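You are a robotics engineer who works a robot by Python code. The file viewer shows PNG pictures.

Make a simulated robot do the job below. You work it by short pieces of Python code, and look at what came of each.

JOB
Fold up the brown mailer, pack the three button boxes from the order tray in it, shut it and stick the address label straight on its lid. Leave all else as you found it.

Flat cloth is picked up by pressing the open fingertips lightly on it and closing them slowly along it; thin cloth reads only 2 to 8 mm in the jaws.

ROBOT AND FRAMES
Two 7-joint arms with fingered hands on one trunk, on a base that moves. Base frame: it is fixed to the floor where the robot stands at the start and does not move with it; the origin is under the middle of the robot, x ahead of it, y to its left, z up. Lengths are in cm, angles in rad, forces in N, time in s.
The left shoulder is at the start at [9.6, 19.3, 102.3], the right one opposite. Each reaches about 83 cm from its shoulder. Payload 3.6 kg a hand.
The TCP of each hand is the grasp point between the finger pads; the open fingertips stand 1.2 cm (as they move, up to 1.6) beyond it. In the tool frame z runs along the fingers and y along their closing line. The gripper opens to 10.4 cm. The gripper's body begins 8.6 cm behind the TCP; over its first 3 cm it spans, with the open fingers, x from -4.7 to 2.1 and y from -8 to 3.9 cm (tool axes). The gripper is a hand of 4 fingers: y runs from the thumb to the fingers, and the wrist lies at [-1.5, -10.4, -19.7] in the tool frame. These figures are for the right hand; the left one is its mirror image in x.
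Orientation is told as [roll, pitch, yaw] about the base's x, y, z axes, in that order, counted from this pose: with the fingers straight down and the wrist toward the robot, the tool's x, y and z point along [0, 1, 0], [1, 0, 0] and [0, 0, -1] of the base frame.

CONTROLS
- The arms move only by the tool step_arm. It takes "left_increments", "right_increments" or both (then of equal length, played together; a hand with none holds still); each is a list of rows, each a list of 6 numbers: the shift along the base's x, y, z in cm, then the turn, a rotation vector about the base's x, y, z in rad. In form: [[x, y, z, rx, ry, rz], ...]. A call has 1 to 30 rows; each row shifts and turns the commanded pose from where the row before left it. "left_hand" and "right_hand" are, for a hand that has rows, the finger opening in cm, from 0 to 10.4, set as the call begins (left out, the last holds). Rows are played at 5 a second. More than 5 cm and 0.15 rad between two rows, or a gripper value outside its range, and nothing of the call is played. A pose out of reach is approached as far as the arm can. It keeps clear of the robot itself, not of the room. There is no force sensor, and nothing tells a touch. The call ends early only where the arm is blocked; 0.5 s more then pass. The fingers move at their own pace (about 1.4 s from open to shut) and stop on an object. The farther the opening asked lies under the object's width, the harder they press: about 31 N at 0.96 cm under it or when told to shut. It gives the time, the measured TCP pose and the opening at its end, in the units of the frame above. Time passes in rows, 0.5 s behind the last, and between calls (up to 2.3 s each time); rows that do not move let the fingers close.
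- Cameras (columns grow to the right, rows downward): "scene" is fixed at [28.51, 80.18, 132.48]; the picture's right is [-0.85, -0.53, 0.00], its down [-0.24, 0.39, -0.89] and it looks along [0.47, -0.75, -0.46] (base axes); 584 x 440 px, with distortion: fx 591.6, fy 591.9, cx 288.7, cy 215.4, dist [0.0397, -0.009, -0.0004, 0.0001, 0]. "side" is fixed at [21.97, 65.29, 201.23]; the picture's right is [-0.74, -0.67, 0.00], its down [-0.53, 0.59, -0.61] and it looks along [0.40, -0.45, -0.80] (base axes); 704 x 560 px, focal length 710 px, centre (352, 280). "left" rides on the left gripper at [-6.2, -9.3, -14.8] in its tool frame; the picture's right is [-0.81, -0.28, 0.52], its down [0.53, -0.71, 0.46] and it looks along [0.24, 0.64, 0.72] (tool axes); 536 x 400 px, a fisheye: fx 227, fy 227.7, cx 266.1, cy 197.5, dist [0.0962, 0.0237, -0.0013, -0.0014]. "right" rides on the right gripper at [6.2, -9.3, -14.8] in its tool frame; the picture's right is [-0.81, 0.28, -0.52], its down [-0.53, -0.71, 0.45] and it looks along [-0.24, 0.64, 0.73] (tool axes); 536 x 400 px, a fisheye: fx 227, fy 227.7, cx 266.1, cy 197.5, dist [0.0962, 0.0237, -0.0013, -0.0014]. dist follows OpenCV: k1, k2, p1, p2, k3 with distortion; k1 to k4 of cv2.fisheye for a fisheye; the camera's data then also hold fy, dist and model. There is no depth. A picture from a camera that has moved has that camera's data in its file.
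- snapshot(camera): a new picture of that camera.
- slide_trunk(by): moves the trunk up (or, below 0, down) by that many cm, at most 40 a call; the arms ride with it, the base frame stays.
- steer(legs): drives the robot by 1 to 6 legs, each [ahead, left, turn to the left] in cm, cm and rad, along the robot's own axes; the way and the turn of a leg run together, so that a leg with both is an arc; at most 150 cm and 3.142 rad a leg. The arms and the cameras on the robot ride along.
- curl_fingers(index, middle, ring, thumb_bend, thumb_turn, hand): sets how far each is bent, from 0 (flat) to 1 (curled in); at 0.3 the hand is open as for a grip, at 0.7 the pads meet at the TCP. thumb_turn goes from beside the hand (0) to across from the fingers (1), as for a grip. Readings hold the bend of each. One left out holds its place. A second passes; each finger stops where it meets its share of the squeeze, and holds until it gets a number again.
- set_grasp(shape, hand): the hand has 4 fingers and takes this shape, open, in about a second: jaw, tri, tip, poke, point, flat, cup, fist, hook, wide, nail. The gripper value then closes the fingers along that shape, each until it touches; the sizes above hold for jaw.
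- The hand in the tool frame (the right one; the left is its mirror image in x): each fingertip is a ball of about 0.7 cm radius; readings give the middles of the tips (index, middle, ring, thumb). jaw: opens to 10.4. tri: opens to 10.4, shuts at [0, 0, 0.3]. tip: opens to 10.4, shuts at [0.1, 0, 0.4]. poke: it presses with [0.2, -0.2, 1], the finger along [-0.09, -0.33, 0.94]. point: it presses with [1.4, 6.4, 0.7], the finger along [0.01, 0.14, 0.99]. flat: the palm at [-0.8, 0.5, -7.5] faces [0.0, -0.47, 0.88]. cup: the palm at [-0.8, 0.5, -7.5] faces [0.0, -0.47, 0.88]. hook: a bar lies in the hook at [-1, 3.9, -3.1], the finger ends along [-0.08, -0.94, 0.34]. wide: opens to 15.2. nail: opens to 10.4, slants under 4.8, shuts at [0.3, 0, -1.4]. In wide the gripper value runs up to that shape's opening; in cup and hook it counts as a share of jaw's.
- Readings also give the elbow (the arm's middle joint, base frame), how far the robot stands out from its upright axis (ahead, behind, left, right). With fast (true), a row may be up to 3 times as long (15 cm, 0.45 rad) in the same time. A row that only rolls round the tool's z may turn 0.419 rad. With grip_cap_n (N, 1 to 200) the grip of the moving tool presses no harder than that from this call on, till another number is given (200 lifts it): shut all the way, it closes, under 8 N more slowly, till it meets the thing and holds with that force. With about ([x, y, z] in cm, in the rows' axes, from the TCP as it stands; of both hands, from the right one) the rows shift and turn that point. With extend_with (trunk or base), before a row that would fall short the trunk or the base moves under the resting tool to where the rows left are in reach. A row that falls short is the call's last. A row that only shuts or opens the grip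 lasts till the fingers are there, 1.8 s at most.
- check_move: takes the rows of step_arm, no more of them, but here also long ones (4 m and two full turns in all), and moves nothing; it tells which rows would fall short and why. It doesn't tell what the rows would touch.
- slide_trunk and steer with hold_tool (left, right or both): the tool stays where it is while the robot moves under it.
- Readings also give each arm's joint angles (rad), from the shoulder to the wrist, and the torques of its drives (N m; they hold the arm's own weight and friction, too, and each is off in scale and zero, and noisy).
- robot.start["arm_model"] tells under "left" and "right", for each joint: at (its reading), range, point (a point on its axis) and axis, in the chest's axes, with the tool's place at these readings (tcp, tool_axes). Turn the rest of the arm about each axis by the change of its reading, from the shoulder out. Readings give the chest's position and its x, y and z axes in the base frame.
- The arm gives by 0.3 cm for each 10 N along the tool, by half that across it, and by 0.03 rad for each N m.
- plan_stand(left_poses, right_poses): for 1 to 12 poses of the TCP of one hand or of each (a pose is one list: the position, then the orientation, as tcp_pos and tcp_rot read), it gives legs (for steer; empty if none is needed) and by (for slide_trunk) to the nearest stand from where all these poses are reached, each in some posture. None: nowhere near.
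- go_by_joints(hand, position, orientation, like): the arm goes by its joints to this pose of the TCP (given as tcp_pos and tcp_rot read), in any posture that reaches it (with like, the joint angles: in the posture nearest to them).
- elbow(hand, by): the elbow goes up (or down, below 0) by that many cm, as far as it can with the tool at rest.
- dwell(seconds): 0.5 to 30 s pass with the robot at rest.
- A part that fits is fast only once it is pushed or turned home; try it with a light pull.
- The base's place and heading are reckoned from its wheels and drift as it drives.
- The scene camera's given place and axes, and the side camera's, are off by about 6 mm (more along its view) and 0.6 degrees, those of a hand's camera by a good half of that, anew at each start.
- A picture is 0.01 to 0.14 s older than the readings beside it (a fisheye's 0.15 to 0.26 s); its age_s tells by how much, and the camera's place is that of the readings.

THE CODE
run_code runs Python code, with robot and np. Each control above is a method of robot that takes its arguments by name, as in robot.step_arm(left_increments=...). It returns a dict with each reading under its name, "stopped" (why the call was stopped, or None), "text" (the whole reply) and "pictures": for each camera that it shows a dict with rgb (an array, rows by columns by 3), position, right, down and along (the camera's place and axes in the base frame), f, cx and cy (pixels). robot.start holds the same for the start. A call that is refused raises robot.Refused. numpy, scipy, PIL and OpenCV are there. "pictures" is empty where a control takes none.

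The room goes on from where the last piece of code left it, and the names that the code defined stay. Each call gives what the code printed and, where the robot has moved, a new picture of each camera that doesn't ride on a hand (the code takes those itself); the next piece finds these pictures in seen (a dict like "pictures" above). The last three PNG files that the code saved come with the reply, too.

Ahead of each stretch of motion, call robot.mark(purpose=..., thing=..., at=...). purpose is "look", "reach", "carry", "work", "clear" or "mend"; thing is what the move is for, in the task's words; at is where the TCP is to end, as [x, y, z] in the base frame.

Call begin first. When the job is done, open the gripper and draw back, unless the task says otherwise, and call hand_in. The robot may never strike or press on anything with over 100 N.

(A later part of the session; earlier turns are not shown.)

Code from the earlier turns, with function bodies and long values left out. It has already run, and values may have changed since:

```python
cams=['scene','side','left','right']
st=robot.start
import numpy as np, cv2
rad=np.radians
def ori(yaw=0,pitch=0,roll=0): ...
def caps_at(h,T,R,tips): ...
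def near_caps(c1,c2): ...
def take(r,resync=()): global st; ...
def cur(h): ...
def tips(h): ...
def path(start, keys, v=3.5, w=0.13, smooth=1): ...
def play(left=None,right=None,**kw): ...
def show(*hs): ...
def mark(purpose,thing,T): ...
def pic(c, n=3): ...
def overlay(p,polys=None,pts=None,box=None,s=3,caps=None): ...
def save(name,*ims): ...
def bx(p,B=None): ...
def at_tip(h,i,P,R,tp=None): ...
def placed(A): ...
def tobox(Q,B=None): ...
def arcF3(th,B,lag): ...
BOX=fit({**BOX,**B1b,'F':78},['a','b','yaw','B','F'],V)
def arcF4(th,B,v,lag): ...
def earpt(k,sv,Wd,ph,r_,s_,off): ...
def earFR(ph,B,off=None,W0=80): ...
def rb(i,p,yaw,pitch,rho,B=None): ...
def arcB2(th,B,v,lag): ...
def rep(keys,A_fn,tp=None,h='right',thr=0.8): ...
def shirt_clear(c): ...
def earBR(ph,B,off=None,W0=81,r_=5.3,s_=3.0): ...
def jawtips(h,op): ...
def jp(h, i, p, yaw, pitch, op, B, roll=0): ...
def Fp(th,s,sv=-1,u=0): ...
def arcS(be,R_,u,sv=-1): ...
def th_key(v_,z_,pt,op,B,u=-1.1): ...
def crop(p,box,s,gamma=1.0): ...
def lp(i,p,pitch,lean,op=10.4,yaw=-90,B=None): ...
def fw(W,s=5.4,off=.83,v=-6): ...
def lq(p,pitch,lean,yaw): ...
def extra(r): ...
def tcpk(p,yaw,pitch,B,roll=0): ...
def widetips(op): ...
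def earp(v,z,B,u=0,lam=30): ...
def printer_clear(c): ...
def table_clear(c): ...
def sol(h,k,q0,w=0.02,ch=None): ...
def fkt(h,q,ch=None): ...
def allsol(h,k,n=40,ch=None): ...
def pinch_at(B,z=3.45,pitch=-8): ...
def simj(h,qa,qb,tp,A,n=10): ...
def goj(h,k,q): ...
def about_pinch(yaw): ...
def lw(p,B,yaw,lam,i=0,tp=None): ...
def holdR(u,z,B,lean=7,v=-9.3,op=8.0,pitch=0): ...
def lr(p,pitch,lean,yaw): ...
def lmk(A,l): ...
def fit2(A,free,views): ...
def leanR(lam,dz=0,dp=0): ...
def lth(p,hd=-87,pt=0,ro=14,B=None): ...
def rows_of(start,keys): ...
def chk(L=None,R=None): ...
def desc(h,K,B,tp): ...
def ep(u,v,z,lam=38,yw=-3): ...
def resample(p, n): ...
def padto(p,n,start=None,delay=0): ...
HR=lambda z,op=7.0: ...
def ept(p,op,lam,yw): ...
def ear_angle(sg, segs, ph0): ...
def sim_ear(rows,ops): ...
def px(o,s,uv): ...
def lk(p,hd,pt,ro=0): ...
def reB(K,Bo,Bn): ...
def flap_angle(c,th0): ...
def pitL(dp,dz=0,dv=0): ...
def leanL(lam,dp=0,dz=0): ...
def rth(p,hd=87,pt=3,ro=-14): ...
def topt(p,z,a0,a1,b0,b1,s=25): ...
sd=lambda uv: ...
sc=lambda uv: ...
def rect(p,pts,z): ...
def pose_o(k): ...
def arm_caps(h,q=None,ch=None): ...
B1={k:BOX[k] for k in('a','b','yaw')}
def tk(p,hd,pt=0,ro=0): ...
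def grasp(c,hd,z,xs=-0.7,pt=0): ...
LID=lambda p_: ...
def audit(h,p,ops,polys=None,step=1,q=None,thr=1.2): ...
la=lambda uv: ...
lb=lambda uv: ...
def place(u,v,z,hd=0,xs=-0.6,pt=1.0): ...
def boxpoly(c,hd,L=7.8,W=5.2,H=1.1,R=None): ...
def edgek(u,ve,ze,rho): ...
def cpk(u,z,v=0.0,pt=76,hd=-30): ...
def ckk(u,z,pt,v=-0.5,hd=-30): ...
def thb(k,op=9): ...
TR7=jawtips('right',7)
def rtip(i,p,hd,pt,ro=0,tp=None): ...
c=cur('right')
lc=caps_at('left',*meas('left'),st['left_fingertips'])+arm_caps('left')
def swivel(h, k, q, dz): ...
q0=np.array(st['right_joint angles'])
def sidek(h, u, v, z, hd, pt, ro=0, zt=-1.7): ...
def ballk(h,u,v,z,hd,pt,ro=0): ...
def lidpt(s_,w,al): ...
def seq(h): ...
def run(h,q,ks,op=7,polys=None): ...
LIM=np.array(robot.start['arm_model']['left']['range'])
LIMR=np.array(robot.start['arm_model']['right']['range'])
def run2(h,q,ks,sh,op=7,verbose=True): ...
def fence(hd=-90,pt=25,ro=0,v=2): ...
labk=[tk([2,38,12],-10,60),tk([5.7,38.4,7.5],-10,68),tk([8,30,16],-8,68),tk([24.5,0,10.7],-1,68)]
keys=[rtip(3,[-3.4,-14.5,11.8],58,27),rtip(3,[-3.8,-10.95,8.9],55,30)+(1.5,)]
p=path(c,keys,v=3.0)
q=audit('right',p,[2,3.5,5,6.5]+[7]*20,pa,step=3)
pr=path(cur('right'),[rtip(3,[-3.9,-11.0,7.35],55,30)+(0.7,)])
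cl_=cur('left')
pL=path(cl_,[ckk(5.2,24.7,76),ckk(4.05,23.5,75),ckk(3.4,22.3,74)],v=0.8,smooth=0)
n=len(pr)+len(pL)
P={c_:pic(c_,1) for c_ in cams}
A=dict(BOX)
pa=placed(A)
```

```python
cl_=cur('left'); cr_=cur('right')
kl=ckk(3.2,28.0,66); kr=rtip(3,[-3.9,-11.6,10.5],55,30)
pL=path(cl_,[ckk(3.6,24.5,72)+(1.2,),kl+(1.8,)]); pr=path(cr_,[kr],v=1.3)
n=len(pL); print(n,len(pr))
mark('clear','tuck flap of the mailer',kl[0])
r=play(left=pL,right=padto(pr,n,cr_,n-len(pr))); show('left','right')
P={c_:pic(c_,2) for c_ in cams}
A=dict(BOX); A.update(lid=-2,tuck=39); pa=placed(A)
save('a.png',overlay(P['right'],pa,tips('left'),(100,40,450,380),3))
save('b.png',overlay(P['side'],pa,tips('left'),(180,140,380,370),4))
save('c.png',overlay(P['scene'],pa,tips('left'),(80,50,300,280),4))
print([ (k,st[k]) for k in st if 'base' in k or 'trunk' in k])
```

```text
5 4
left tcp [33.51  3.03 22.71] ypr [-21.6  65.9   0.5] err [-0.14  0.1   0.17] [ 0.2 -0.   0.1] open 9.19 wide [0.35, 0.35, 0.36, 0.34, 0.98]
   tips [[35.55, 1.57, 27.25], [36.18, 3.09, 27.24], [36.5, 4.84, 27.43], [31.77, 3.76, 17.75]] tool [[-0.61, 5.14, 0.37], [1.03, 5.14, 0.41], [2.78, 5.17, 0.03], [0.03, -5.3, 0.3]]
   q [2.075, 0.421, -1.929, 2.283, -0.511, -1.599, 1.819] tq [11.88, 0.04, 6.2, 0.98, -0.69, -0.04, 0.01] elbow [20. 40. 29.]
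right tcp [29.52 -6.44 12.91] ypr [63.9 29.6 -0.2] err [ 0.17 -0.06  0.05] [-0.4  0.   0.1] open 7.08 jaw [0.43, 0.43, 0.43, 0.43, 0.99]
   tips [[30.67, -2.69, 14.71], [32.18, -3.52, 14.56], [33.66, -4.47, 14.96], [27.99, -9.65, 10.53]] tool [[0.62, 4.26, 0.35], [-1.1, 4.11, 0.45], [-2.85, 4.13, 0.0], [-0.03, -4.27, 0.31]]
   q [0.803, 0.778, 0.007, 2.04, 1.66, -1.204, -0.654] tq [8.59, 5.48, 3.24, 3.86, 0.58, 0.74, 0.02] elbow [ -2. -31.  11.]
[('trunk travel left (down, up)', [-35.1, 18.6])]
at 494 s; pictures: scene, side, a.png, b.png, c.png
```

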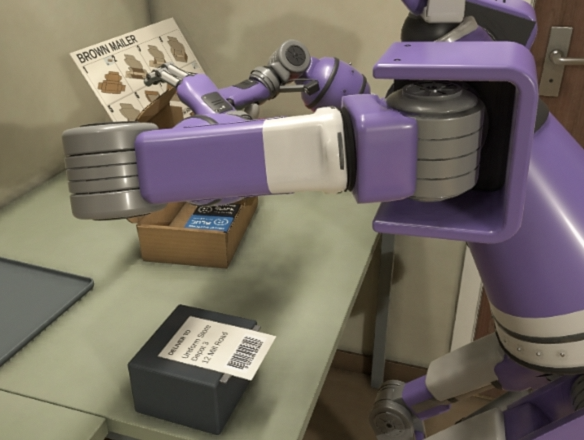

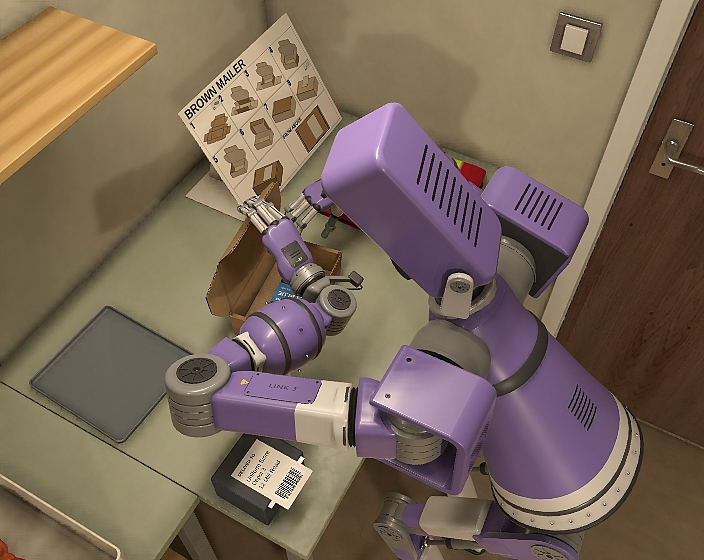

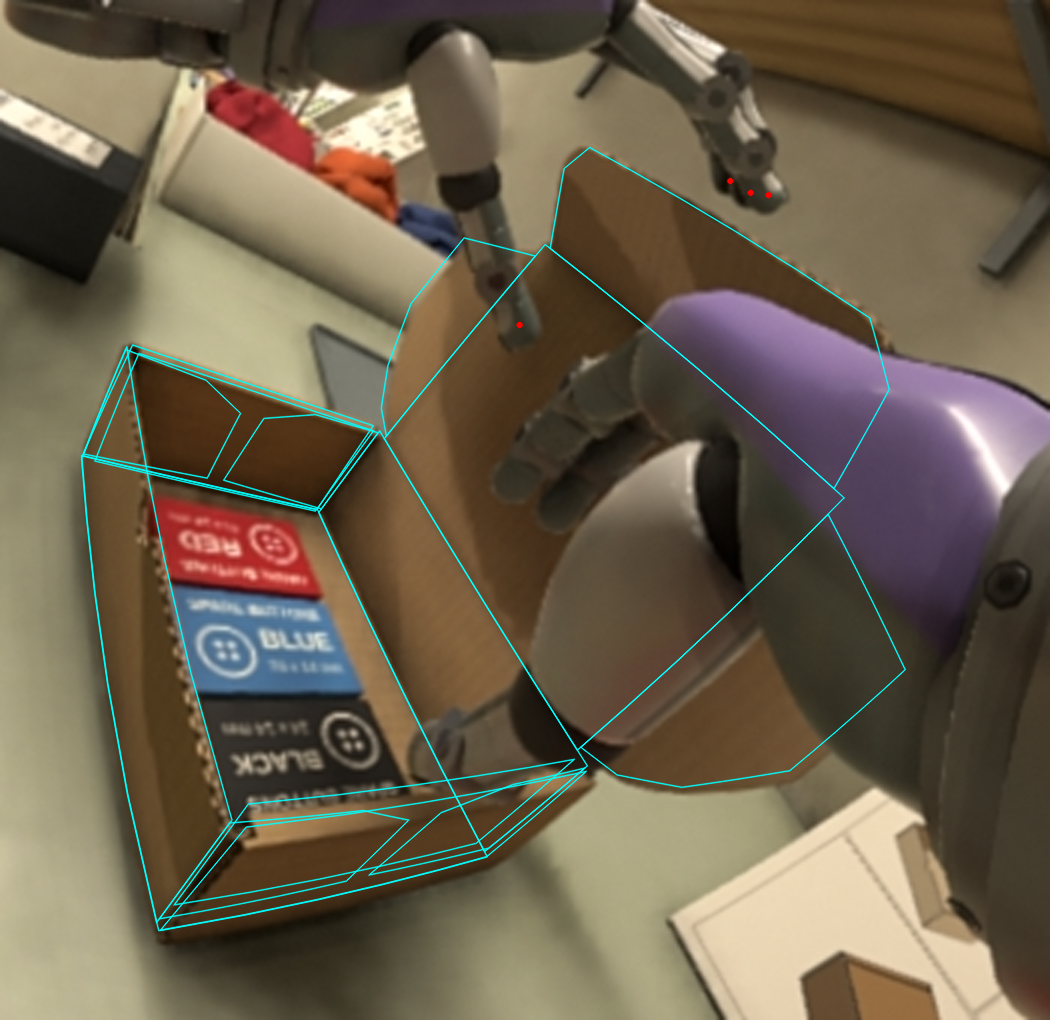

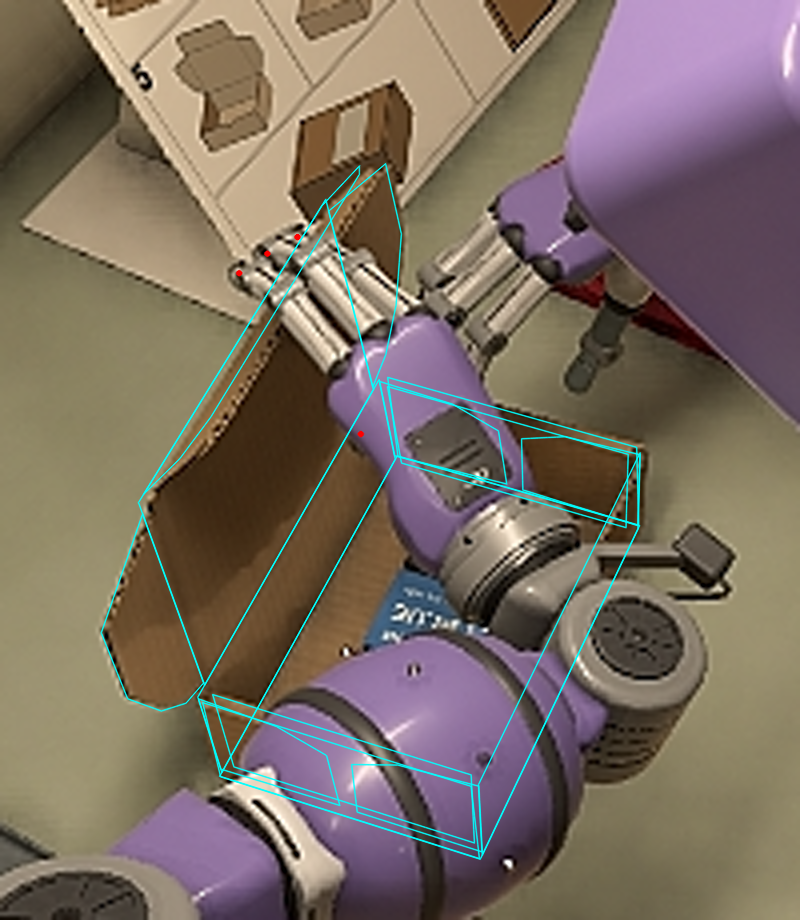

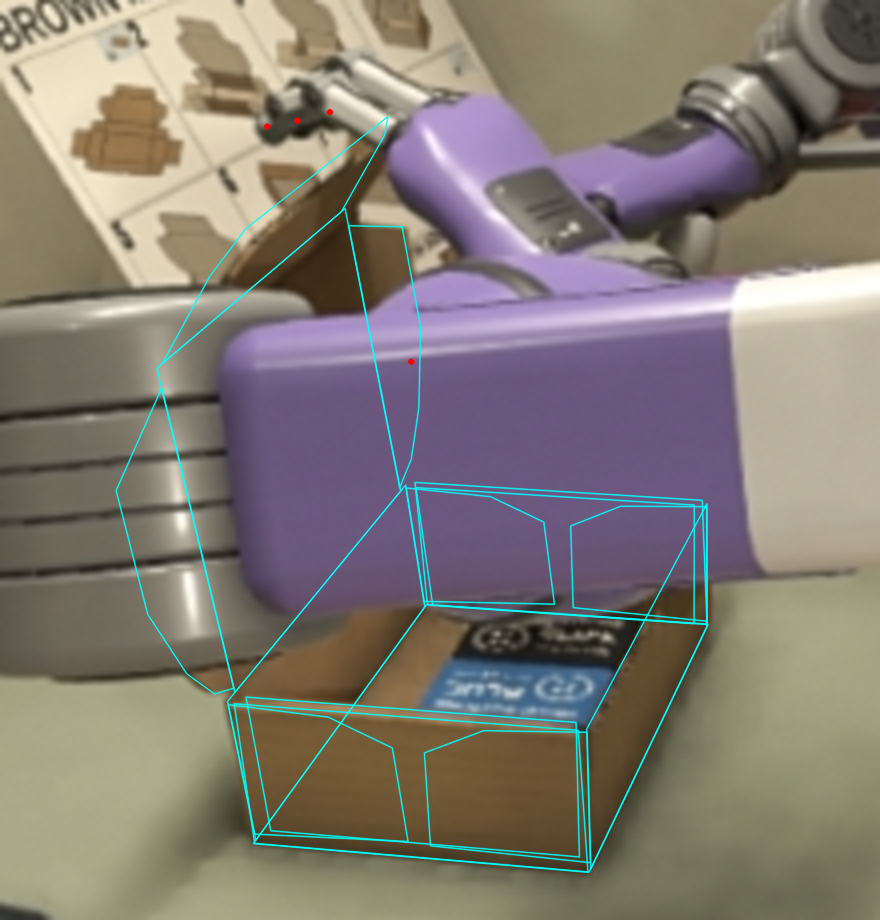

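```python
BOX.update(lid=-2,tuck=50); pl=placed(BOX)
mark('reach','dust flaps of the mailer',cur('left')[0]+np.array([-12,0,0]))
r=robot.steer(legs=[[-12,0,0]]); take(r,('left','right')); print(r['stopped']); show('left','right'); print(extra(r))
P={c_:pic(c_,3) for c_ in cams}
tp=np.vstack([tips('left'),tips('right')])
save('a.png',overlay(P['right'],pl,tp,(100,60,450,380),3))
save('b.png',overlay(P['side'],pl,tp,(180,160,420,380),4))
save('c.png',overlay(P['left'],pl,tp,(100,100,450,400),3))
```

```text
None
left tcp [21.46  3.19 22.66] ypr [-21.5  66.1   0.3] err [0. 0. 0.] [0. 0. 0.] open 9.19 wide [0.35, 0.35, 0.36, 0.34, 0.98]
   tips [[23.5, 1.73, 27.21], [24.13, 3.25, 27.2], [24.45, 5.0, 27.38], [19.73, 3.9, 17.7]] tool [[-0.61, 5.14, 0.37], [1.03, 5.14, 0.41], [2.78, 5.17, 0.03], [0.03, -5.3, 0.3]]
   q [2.073, 0.421, -1.929, 2.283, -0.513, -1.6, 1.819] tq [11.92, 0.34, 5.93, 1.19, -0.81, 0.06, 0.05] elbow [ 8. 40. 29.]
right tcp [17.73 -6.29 12.91] ypr [64.1 29.7 -0.2] err [0. 0. 0.] [0. 0. 0.] open 7.08 jaw [0.43, 0.43, 0.43, 0.43, 0.99]
   tips [[18.86, -2.54, 14.72], [20.37, -3.37, 14.56], [21.86, -4.32, 14.97], [16.2, -9.5, 10.53]] tool [[0.62, 4.26, 0.35], [-1.1, 4.11, 0.45], [-2.85, 4.13, 0.0], [-0.03, -4.27, 0.31]]
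   q [0.803, 0.778, 0.009, 2.04, 1.66, -1.204, -0.656] tq [8.28, 5.63, 3.23, 4.03, 0.46, 0.86, 0.0] elbow [-13. -31.  11.]
(None, ['time_s: 496.1'])
at 496 s; pictures: scene, side, a.png, b.png, c.png
```

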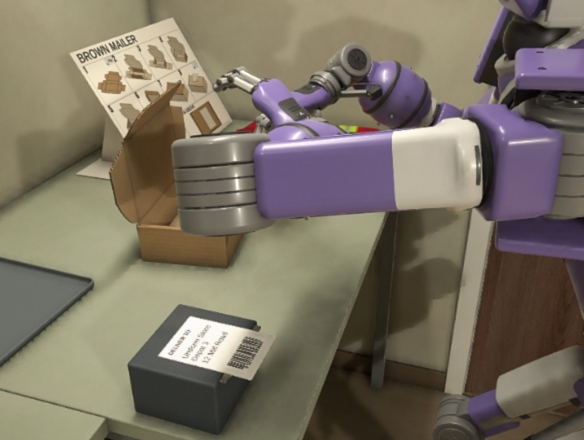

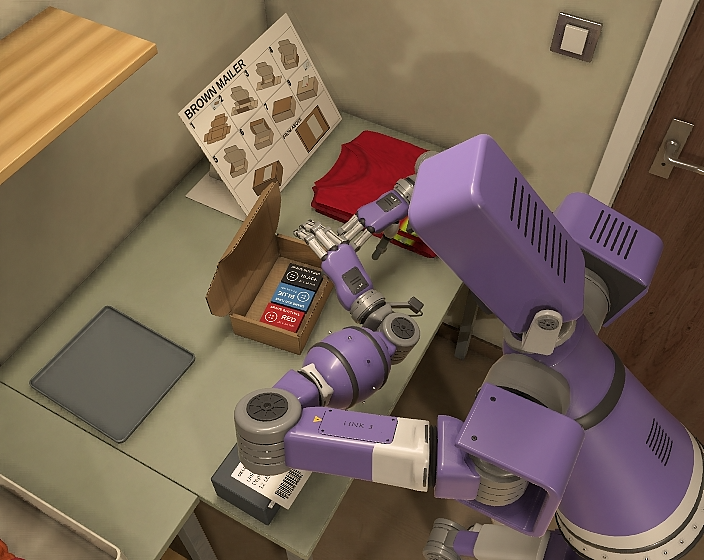

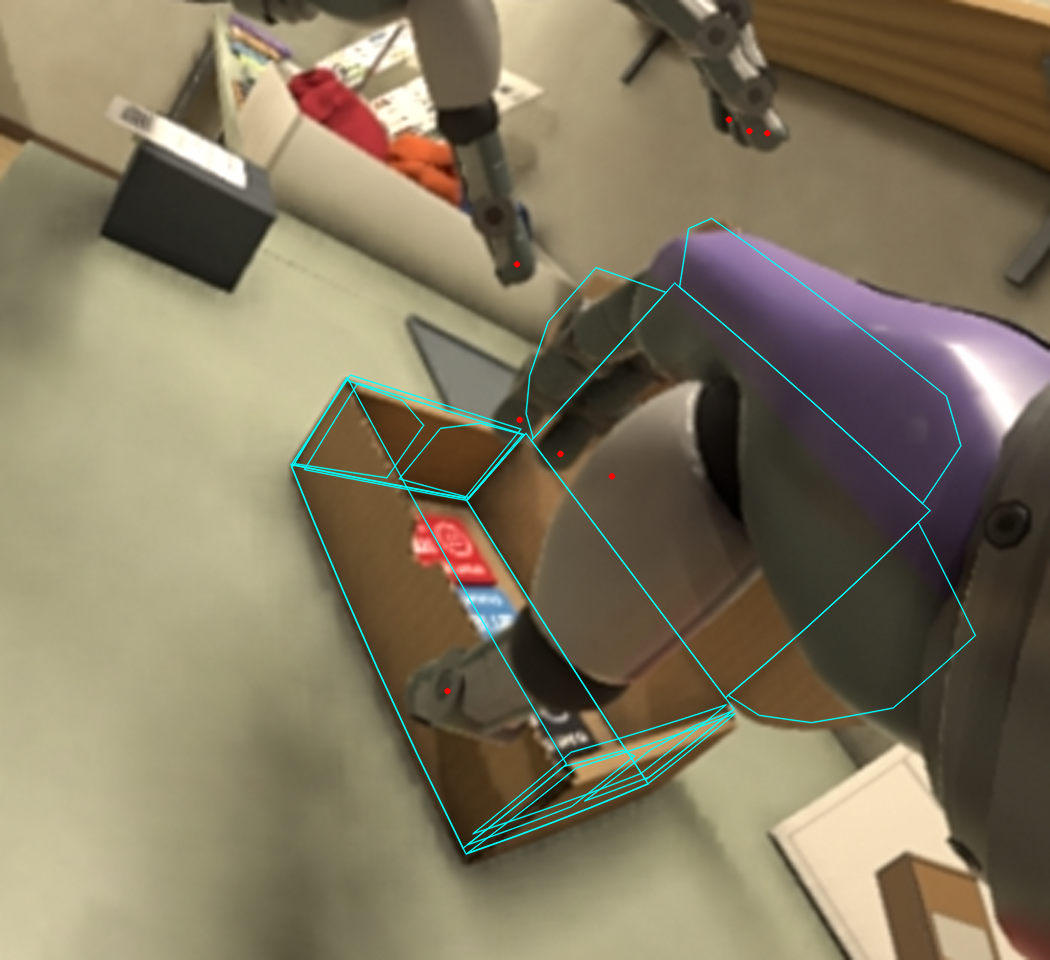

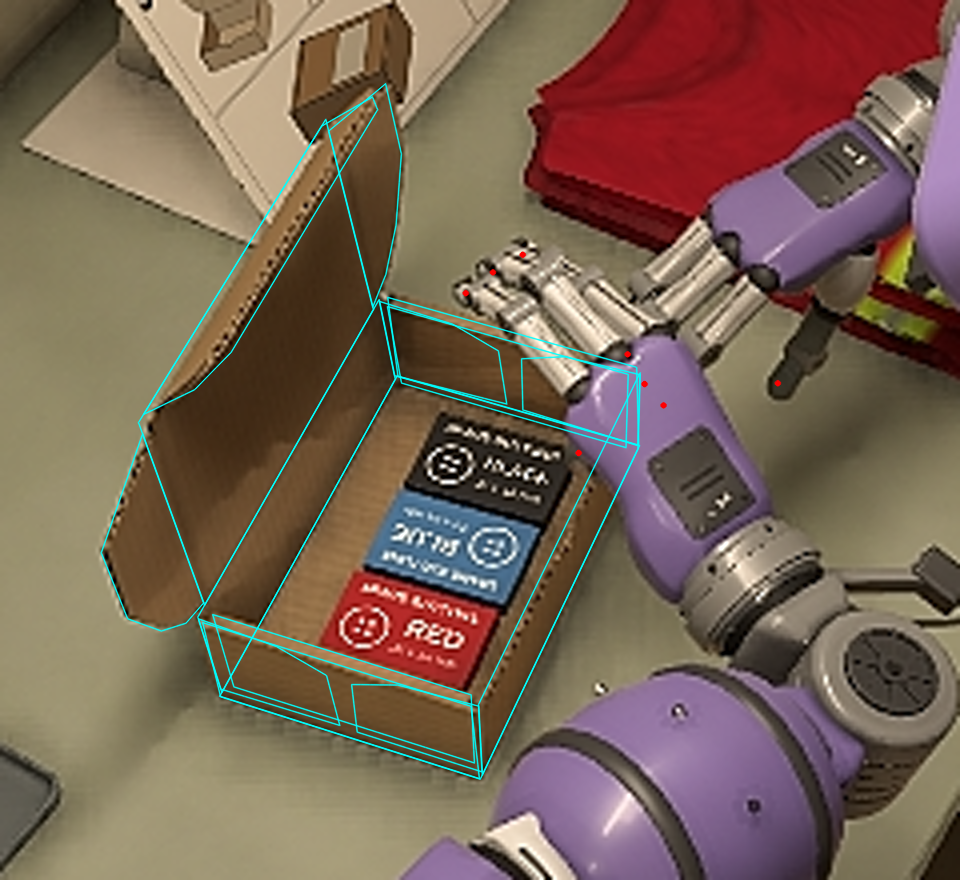

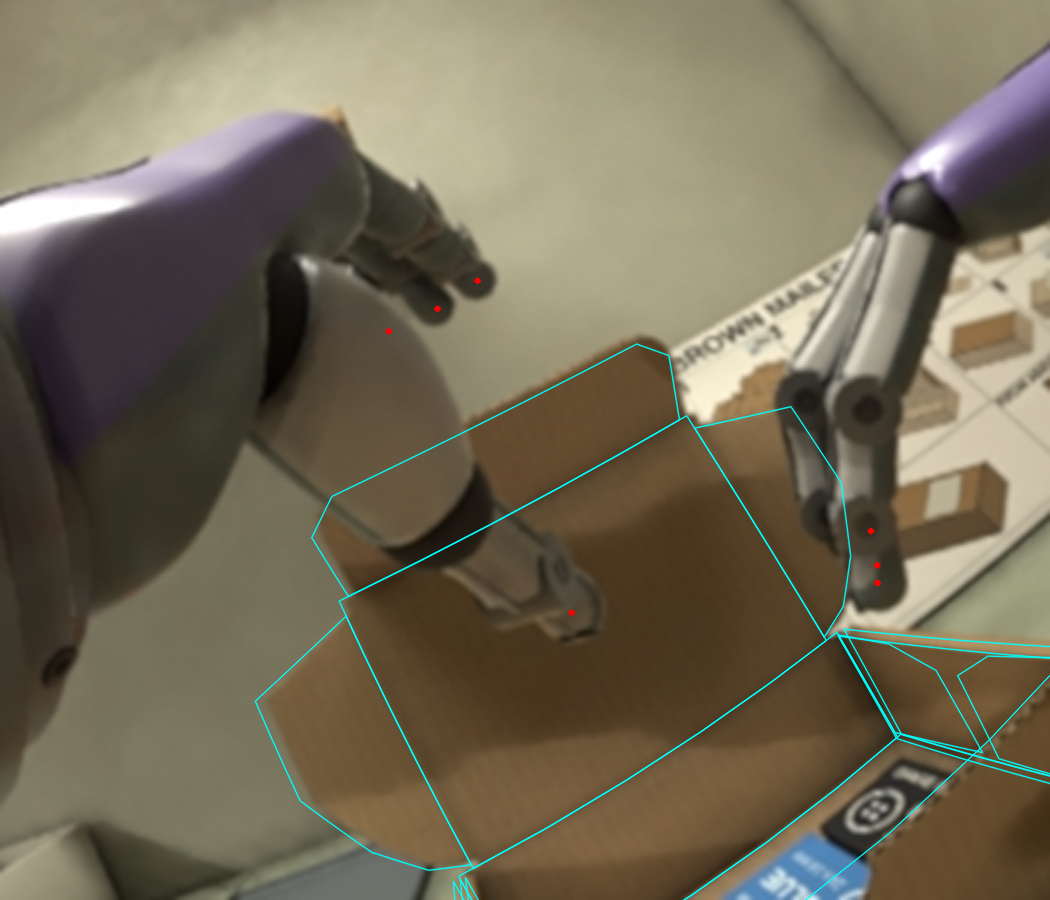

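```python
save('a.png',overlay(P['scene'],pl,None,(100,75,250,275),5))
save('b.png',crop(P['scene'],(100,75,250,275),5,0.7))
save('c.png',crop(P['side'],(195,170,345,365),5,0.7))
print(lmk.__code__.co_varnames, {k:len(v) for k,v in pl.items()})
```

```text
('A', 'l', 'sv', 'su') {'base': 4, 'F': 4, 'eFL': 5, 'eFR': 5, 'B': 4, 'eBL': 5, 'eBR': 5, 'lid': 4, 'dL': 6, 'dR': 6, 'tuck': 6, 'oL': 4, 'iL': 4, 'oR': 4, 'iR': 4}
at 496 s; pictures: a.png, b.png, c.png
```

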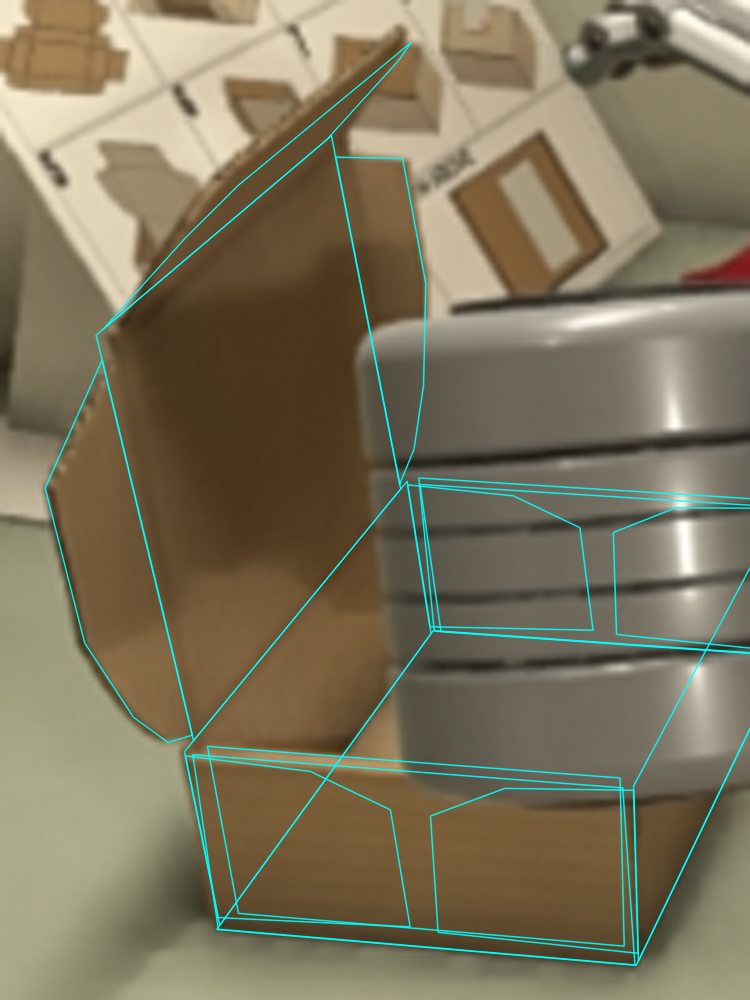

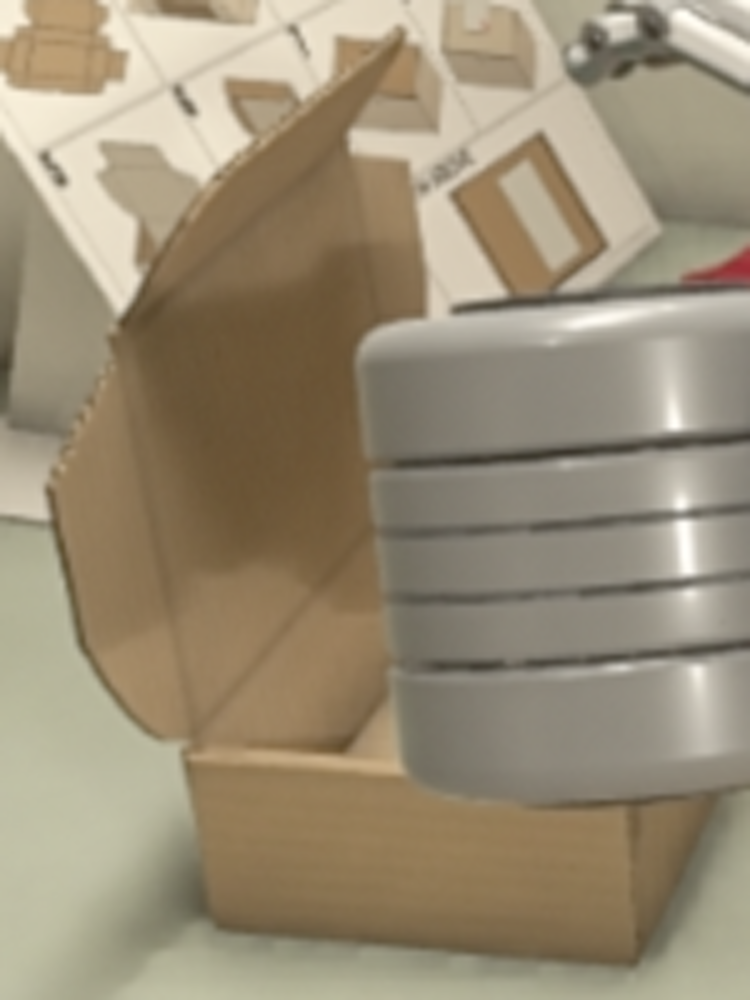

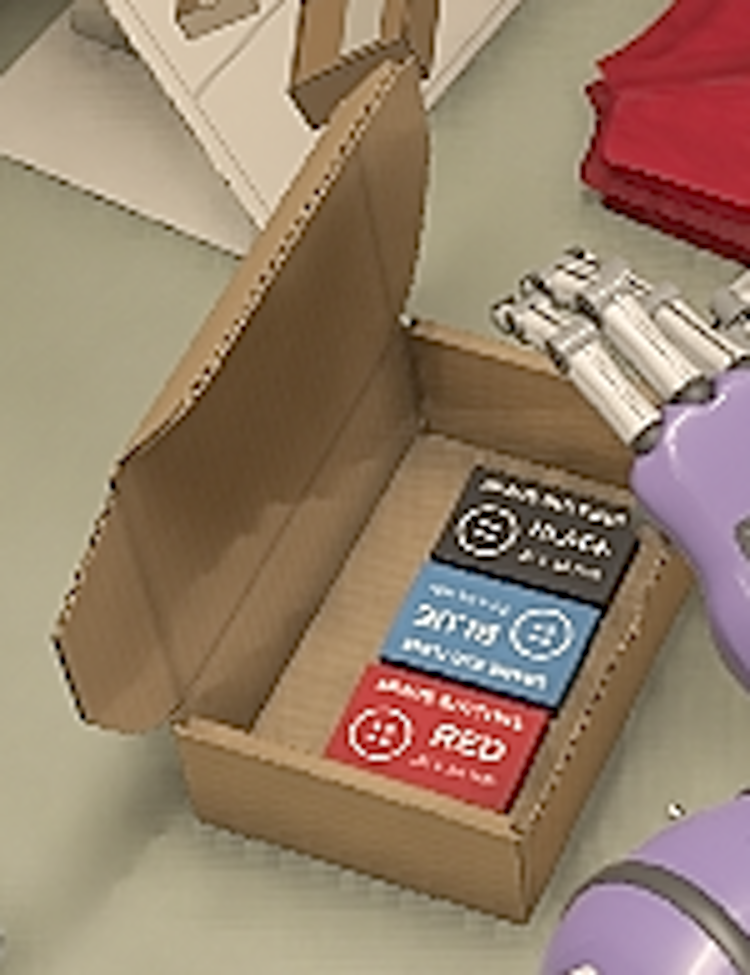

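```python
BOX.update(a=29.85,b=2.3,lid=-1,tuck=48,dL=0,dR=0); B1.update(a=29.85,b=2.3); pl=placed(BOX)
UF=7.49+5.9*np.sin(rad(4))-0.05   # lid plane at the height of the thumb
def thk(h,u,v,z,yaw,ro=65,op=5.5,pt=0):
    s=1 if h=='left' else -1
    R=ori(s*yaw+B1['yaw'],pt,-s*ro); return bx([u,s*v,z],B1)-R@jawtips(h,op)[3],R
def flapball(phi,w,off=0.9): return UF-w*np.sin(rad(phi))+off*np.cos(rad(phi)), 10.2+w*np.cos(rad(phi))+off*np.sin(rad(phi))
def anck(h,z,u=-2,v=5,hd=55,pt=20,op=7):
    s=1 if h=='left' else -1
    return at_tip(h,3,bx([u,s*v,z],B1),ori(-s*hd+B1['yaw'],pt,0),jawtips(h,op))
cl_=cur('left'); cr_=cur('right')
kL=[thk('left',3,18.2,14,22,55),thk('left',8.5,18.0,12.8,30),thk('left',10.3,16.2,12.6,30)+(1.5,),thk('left',10.3,14.6,12.6,30)+(1.2,)]
pL=path(cl_,kL,v=3.5)
kR=[anck('right',9.8,-6,6.5,55,25),anck('right',7.5,-2,5),anck('right',2.8)+(2.0,),anck('right',1.4)+(0.5,)]
pR=path(cr_,kR,v=3.0); print(len(pL),len(pR))
qL=audit('left',pL,[8,7,6]+[5.5]*30,step=2); qR=audit('right',pR,7,step=2)
n=max(len(pL),len(pR)); pL2=padto(pL,n); pR2=padto(pR,n,cr_,n-len(pR))
print([near_caps(caps_at('left',*a_[:2],jawtips('left',7)),caps_at('right',*b_[:2],TR7))[0] for a_,b_ in zip(pL2,pR2)])
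print(chk(pL2,pR2))
for phi,w,yw in ((25,4.3,30),(50,4.3,30),(75,4.3,28),(100,4.3,25),(120,4.3,22),(138,4.3,20)):
    k=thk('left',*flapball(phi,w),12.6,yw); A=dict(BOX); A['dL']=phi; print(phi,np.round(flapball(phi,w),2),np.round(tobox(k[0],B1),1),np.round(tobox(k[0]+k[1]@jawtips('left',5.5)[0],B1),1))
    qL=audit('left',[k],5.5,placed(A),q=qL); print('    ',near_caps(caps_at('left',*k,jawtips('left',5.5))+arm_caps('left',qL),caps_at('right',*pR[-1][:2],TR7)+arm_caps('right',qR)))
```

```text
19 14
0 [21.7  3.6 22.5] {} (13.2, 'bulge') elb [ 8. 40. 29.] [ 2.06  0.44 -1.92  2.29 -0.51 -1.59  1.84] 0.0
2 [23.6  6.7 21.1] {} (12.2, 'bulge') elb [ 6. 43. 28.] [ 2.03  0.55 -1.86  2.29 -0.42 -1.52  1.99] 0.0
4 [25.7 10.3 19.6] {} (11.7, 'bulge') elb [ 4. 47. 28.] [ 1.99  0.68 -1.79  2.28 -0.29 -1.4   2.15] 0.0
6 [27.8 13.9 18. ] {} (11.4, 'bulge') elb [ 2. 50. 28.] [ 1.98  0.8  -1.73  2.25 -0.14 -1.24  2.3 ] 0.0
8 [29.8 17.4 16.5] {} (11.5, 'bulge') elb [-0. 52. 28.] [ 1.97  0.9  -1.68  2.17  0.04 -1.05  2.4 ] 0.0
10 [31.9 21.  14.9] {} (10.7, 'heel') elb [-2. 54. 29.] [ 1.98  0.98 -1.65  2.06  0.27 -0.84  2.44] 0.0
12 [35.6 23.3 13.5] {} (8.5, 'flange') elb [-2. 53. 27.] [ 1.9   0.97 -1.6   1.9   0.25 -0.72  2.57] 0.0
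14 [39.2 23.  12.8] {} (6.3, 'wrist') elb [-0. 51. 25.] [ 1.82  0.87 -1.54  1.76  0.11 -0.71  2.71] 0.0
16 [40.3 21.5 12.7] {} (6.5, 'wrist') elb [ 1. 50. 25.] [ 1.82  0.81 -1.54  1.71  0.12 -0.71  2.7 ] 0.0
18 [40.4 20.7 12.7] {('thumb2', 'dL'): 0.9} (6.7, 'wrist') elb [ 1. 50. 25.] [ 1.82  0.79 -1.54  1.7   0.12 -0.73  2.7 ] 0.0
0 [18.3 -6.  12.8] {} (np.float64(10.2), 'bulge') elb [-13. -31.  11.] [ 0.83  0.77 -0.02  2.02  1.65 -1.21 -0.65] 0.0
2 [22.2 -4.  12.4] {} (np.float64(9.1), 'bulge') elb [ -9. -29.  11.] [ 1.    0.7  -0.16  1.9   1.55 -1.23 -0.63] 0.0
4 [26.5 -1.6 11.6] {} (np.float64(8.1), 'elbow') elb [ -4. -26.  12.] [ 1.17  0.6  -0.29  1.74  1.46 -1.25 -0.64] 0.0
6 [29.9  0.3  9.1] {} (np.float64(6.3), 'elbow') elb [ -2. -23.  13.] [ 1.27  0.51 -0.4   1.56  1.37 -1.26 -0.67] 0.0
8 [30.4  0.6  6.1] {} (np.float64(6.0), 'fore') elb [ -2. -23.  12.] [ 1.24  0.49 -0.41  1.51  1.36 -1.22 -0.74] 0.0
10 [30.4  0.6  4. ] {} (np.float64(5.2), 'fore') elb [ -2. -22.  11.] [ 1.21  0.48 -0.42  1.48  1.35 -1.19 -0.78] 0.0
12 [30.4  0.6  3.2] {('thumb2', 'base'): 0.6} (np.float64(4.9), 'fore') elb [ -3. -22.  11.] [ 1.2   0.48 -0.42  1.47  1.35 -1.18 -0.8 ] 0.0
13 [30.4  0.6  3.1] {('thumb2', 'base'): 0.5} (np.float64(4.8), 'fore') elb [ -3. -22.  11.] [ 1.2   0.48 -0.42  1.47  1.35 -1.18 -0.8 ] 0.0
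[6.1, 7.1, 8.4, 9.8, 11.3, 12.4, 12.7, 12.8, 13.0, 13.4, 14.1, 14.7, 15.0, 15.0, 14.8, 14.4, 13.8, 13.4, 13.2]
['every row is in reach']
25 [ 6.85 14.48] [ 9.8 16.4 12.7] [13.1 17.7 13.1]
0 [37.  20.  12.7] {('thumb2', 'dL'): 0.1} (6.9, 'wrist') elb [ 0. 51. 24.] [ 1.79  0.84 -1.53  1.85  0.07 -0.83  2.74] 0.0
     (12.6, 'thumb2', 'middle1')
50 [ 5.14 13.65] [ 8.1 15.6 12.7] [11.4 16.8 13.1]
0 [35.5 19.  12.7] {('thumb2', 'dL'): 0.1} (7.3, 'wrist') elb [ 0. 51. 24.] [ 1.78  0.84 -1.53  1.92  0.05 -0.89  2.75] 0.0
     (11.5, 'thumb2', 'middle1')
75 [ 3.93 12.18] [ 7.  14.  12.7] [10.3 15.1 13.1]
0 [34.6 17.2 12.7] {('thumb2', 'dL'): 0.1} (7.4, 'bulge') elb [ 0. 50. 24.] [ 1.78  0.83 -1.54  1.94  0.05 -0.89  2.74] 0.0
     (10.1, 'thumb2', 'middle1')
100 [ 3.46 10.34] [ 6.6 12.  12.7] [10.  13.  13.1]
0 [34.5 15.2 12.7] {('thumb2', 'dL'): 0.1} (7.4, 'bulge') elb [ 1. 50. 24.] [ 1.79  0.79 -1.55  1.92  0.06 -0.86  2.72] 0.0
     (8.4, 'thumb2', 'middle1')
120 [3.68 8.83] [ 6.9 10.4 12.7] [10.3 11.1 13.1]
0 [35.1 13.6 12.7] {('thumb2', 'dL'): 0.1} (7.5, 'bulge') elb [ 2. 49. 24.] [ 1.81  0.76 -1.56  1.87  0.08 -0.8   2.7 ] 0.0
     (7.0, 'thumb2', 'middle1')
138 [4.31 7.61] [ 7.6  9.  12.7] [11.   9.7 13.1]
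0 [36.  12.4 12.7] {('thumb2', 'dL'): 0.1} (7.7, 'bulge') elb [ 3. 48. 24.] [ 1.82  0.72 -1.56  1.81  0.1  -0.74  2.68] 0.0
     (6.0, 'thumb2', 'middle1')
at 496 s; pictures: scene, side
```

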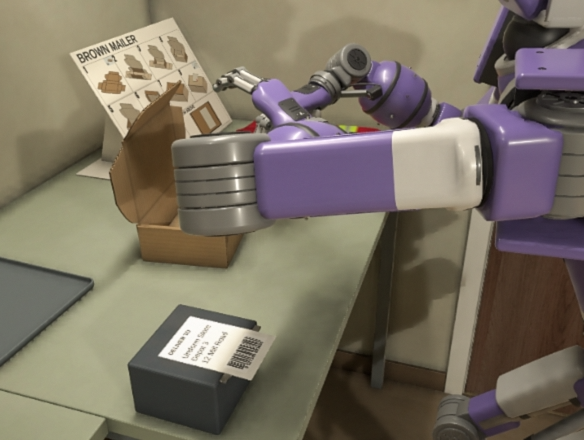

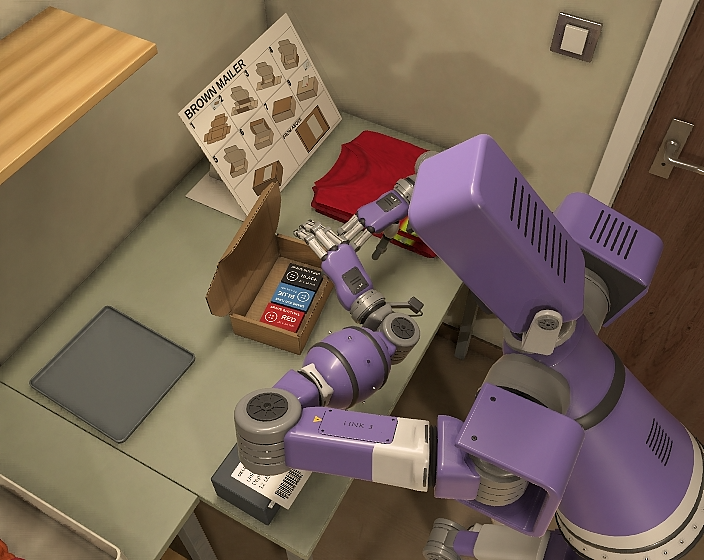

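```python
q=audit('left',pL[7:16],5.5,thr=2.0,q=sol('left',pL[6],np.array([1.98,0.8,-1.73,2.25,-0.14,-1.24,2.3]))[0])
mark('reach','left dust flap of the mailer',pL[-1][0])
r=play(left=pL2,right=pR2,left_hand=5.5); show('left','right')
print(np.round([tobox(x,B1) for x in tips('left')],2)); print(np.round([tobox(x,B1) for x in tips('right')],2))
P={c_:pic(c_,1) for c_ in cams}
tp=np.vstack([tips('left'),tips('right')])
save('a.png',overlay(P['right'],pl,tp,(100,40,450,380),3))
save('b.png',overlay(P['side'],pl,tp,(160,160,400,380),4))
save('c.png',overlay(P['left'],pl,tp,(100,60,480,400),3))
```

```text
0 [28.8 15.6 17.2] {} (11.4, 'bulge') elb [ 1. 51. 28.] [ 1.98  0.85 -1.7   2.21 -0.05 -1.15  2.36] 0.0
1 [29.8 17.4 16.5] {('index2', 'dL'): 2.0, ('middle2', 'dL'): 1.7} (11.5, 'bulge') elb [-0. 52. 28.] [ 1.98  0.9  -1.68  2.17  0.04 -1.05  2.4 ] 0.0
2 [30.9 19.2 15.7] {('index2', 'dL'): 1.0, ('middle2', 'dL'): 1.6} (11.2, 'wrist') elb [-1. 53. 28.] [ 1.98  0.95 -1.67  2.12  0.15 -0.95  2.43] 0.0
3 [31.9 21.  14.9] {} (10.7, 'heel') elb [-2. 54. 29.] [ 1.99  0.98 -1.66  2.06  0.27 -0.84  2.44] 0.0
4 [33.4 22.4 14.2] {} (9.7, 'flange') elb [-2. 54. 29.] [ 1.97  0.99 -1.65  1.98  0.33 -0.76  2.47] 0.0
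5 [35.6 23.3 13.5] {} (8.5, 'flange') elb [-2. 53. 27.] [ 1.91  0.97 -1.61  1.9   0.25 -0.72  2.58] 0.0
6 [37.8 23.5 13. ] {('thumb2', 'dL'): 1.2} (6.9, 'wrist') elb [-1. 52. 26.] [ 1.84  0.92 -1.56  1.82  0.14 -0.71  2.68] 0.0
7 [39.2 23.  12.8] {('thumb2', 'dL'): 1.2} (6.3, 'wrist') elb [-0. 51. 25.] [ 1.82  0.87 -1.54  1.76  0.11 -0.71  2.71] 0.0
8 [40.  22.3 12.7] {('thumb2', 'dL'): 1.4} (6.3, 'wrist') elb [ 1. 51. 25.] [ 1.82  0.84 -1.54  1.72  0.12 -0.7   2.71] 0.0
left tcp [40.5  20.73 12.72] ypr [ 38.5   0.1 -65.1] err [0.06 0.03 0.02] [-0.1 -0.1 -0.2] open 5.5 wide [0.49, 0.49, 0.49, 0.5, 1.0]
   tips [[43.53, 22.32, 13.06], [43.21, 23.06, 11.55], [42.56, 23.78, 10.29], [37.79, 18.28, 12.64]] tool [[-0.57, 3.37, 0.44], [1.12, 3.57, 0.37], [2.67, 3.51, 0.02], [-0.02, -3.64, 0.24]]
   q [1.78, 0.785, -1.477, 1.689, 0.127, -0.723, 2.653] tq [12.96, 0.81, 6.96, 2.05, -0.56, 0.53, -0.01] elbow [ 1. 50. 24.]
right tcp [30.31  0.55  3.93] ypr [63.6 19.3 -0.1] err [-0.08 -0.05  0.83] [-0.7  0.2 -0.2] open 6.92 jaw [0.43, 0.43, 0.43, 0.44, 0.99]
   tips [[31.59, 4.53, 5.01], [33.08, 3.67, 4.87], [34.59, 2.77, 5.3], [28.57, -2.88, 2.29]] tool [[0.62, 4.26, 0.35], [-1.1, 4.11, 0.45], [-2.85, 4.13, 0.0], [0.03, -4.17, 0.28]]
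   q [1.225, 0.489, -0.436, 1.477, 1.353, -1.182, -0.771] tq [6.06, 1.16, -1.09, 1.63, -0.81, -0.35, -0.3] elbow [ -2. -23.  12.]
[[16.57 17.71 13.06]
 [16.36 18.48 11.55]
 [15.83 19.29 10.29]
 [10.28 14.59 12.64]]
[[ 2.06  1.94  5.01]
 [ 3.4   0.86  4.87]
 [ 4.76 -0.25  5.3 ]
 [-2.05 -4.92  2.29]]
at 501 s; pictures: scene, side, a.png, b.png, c.png
```

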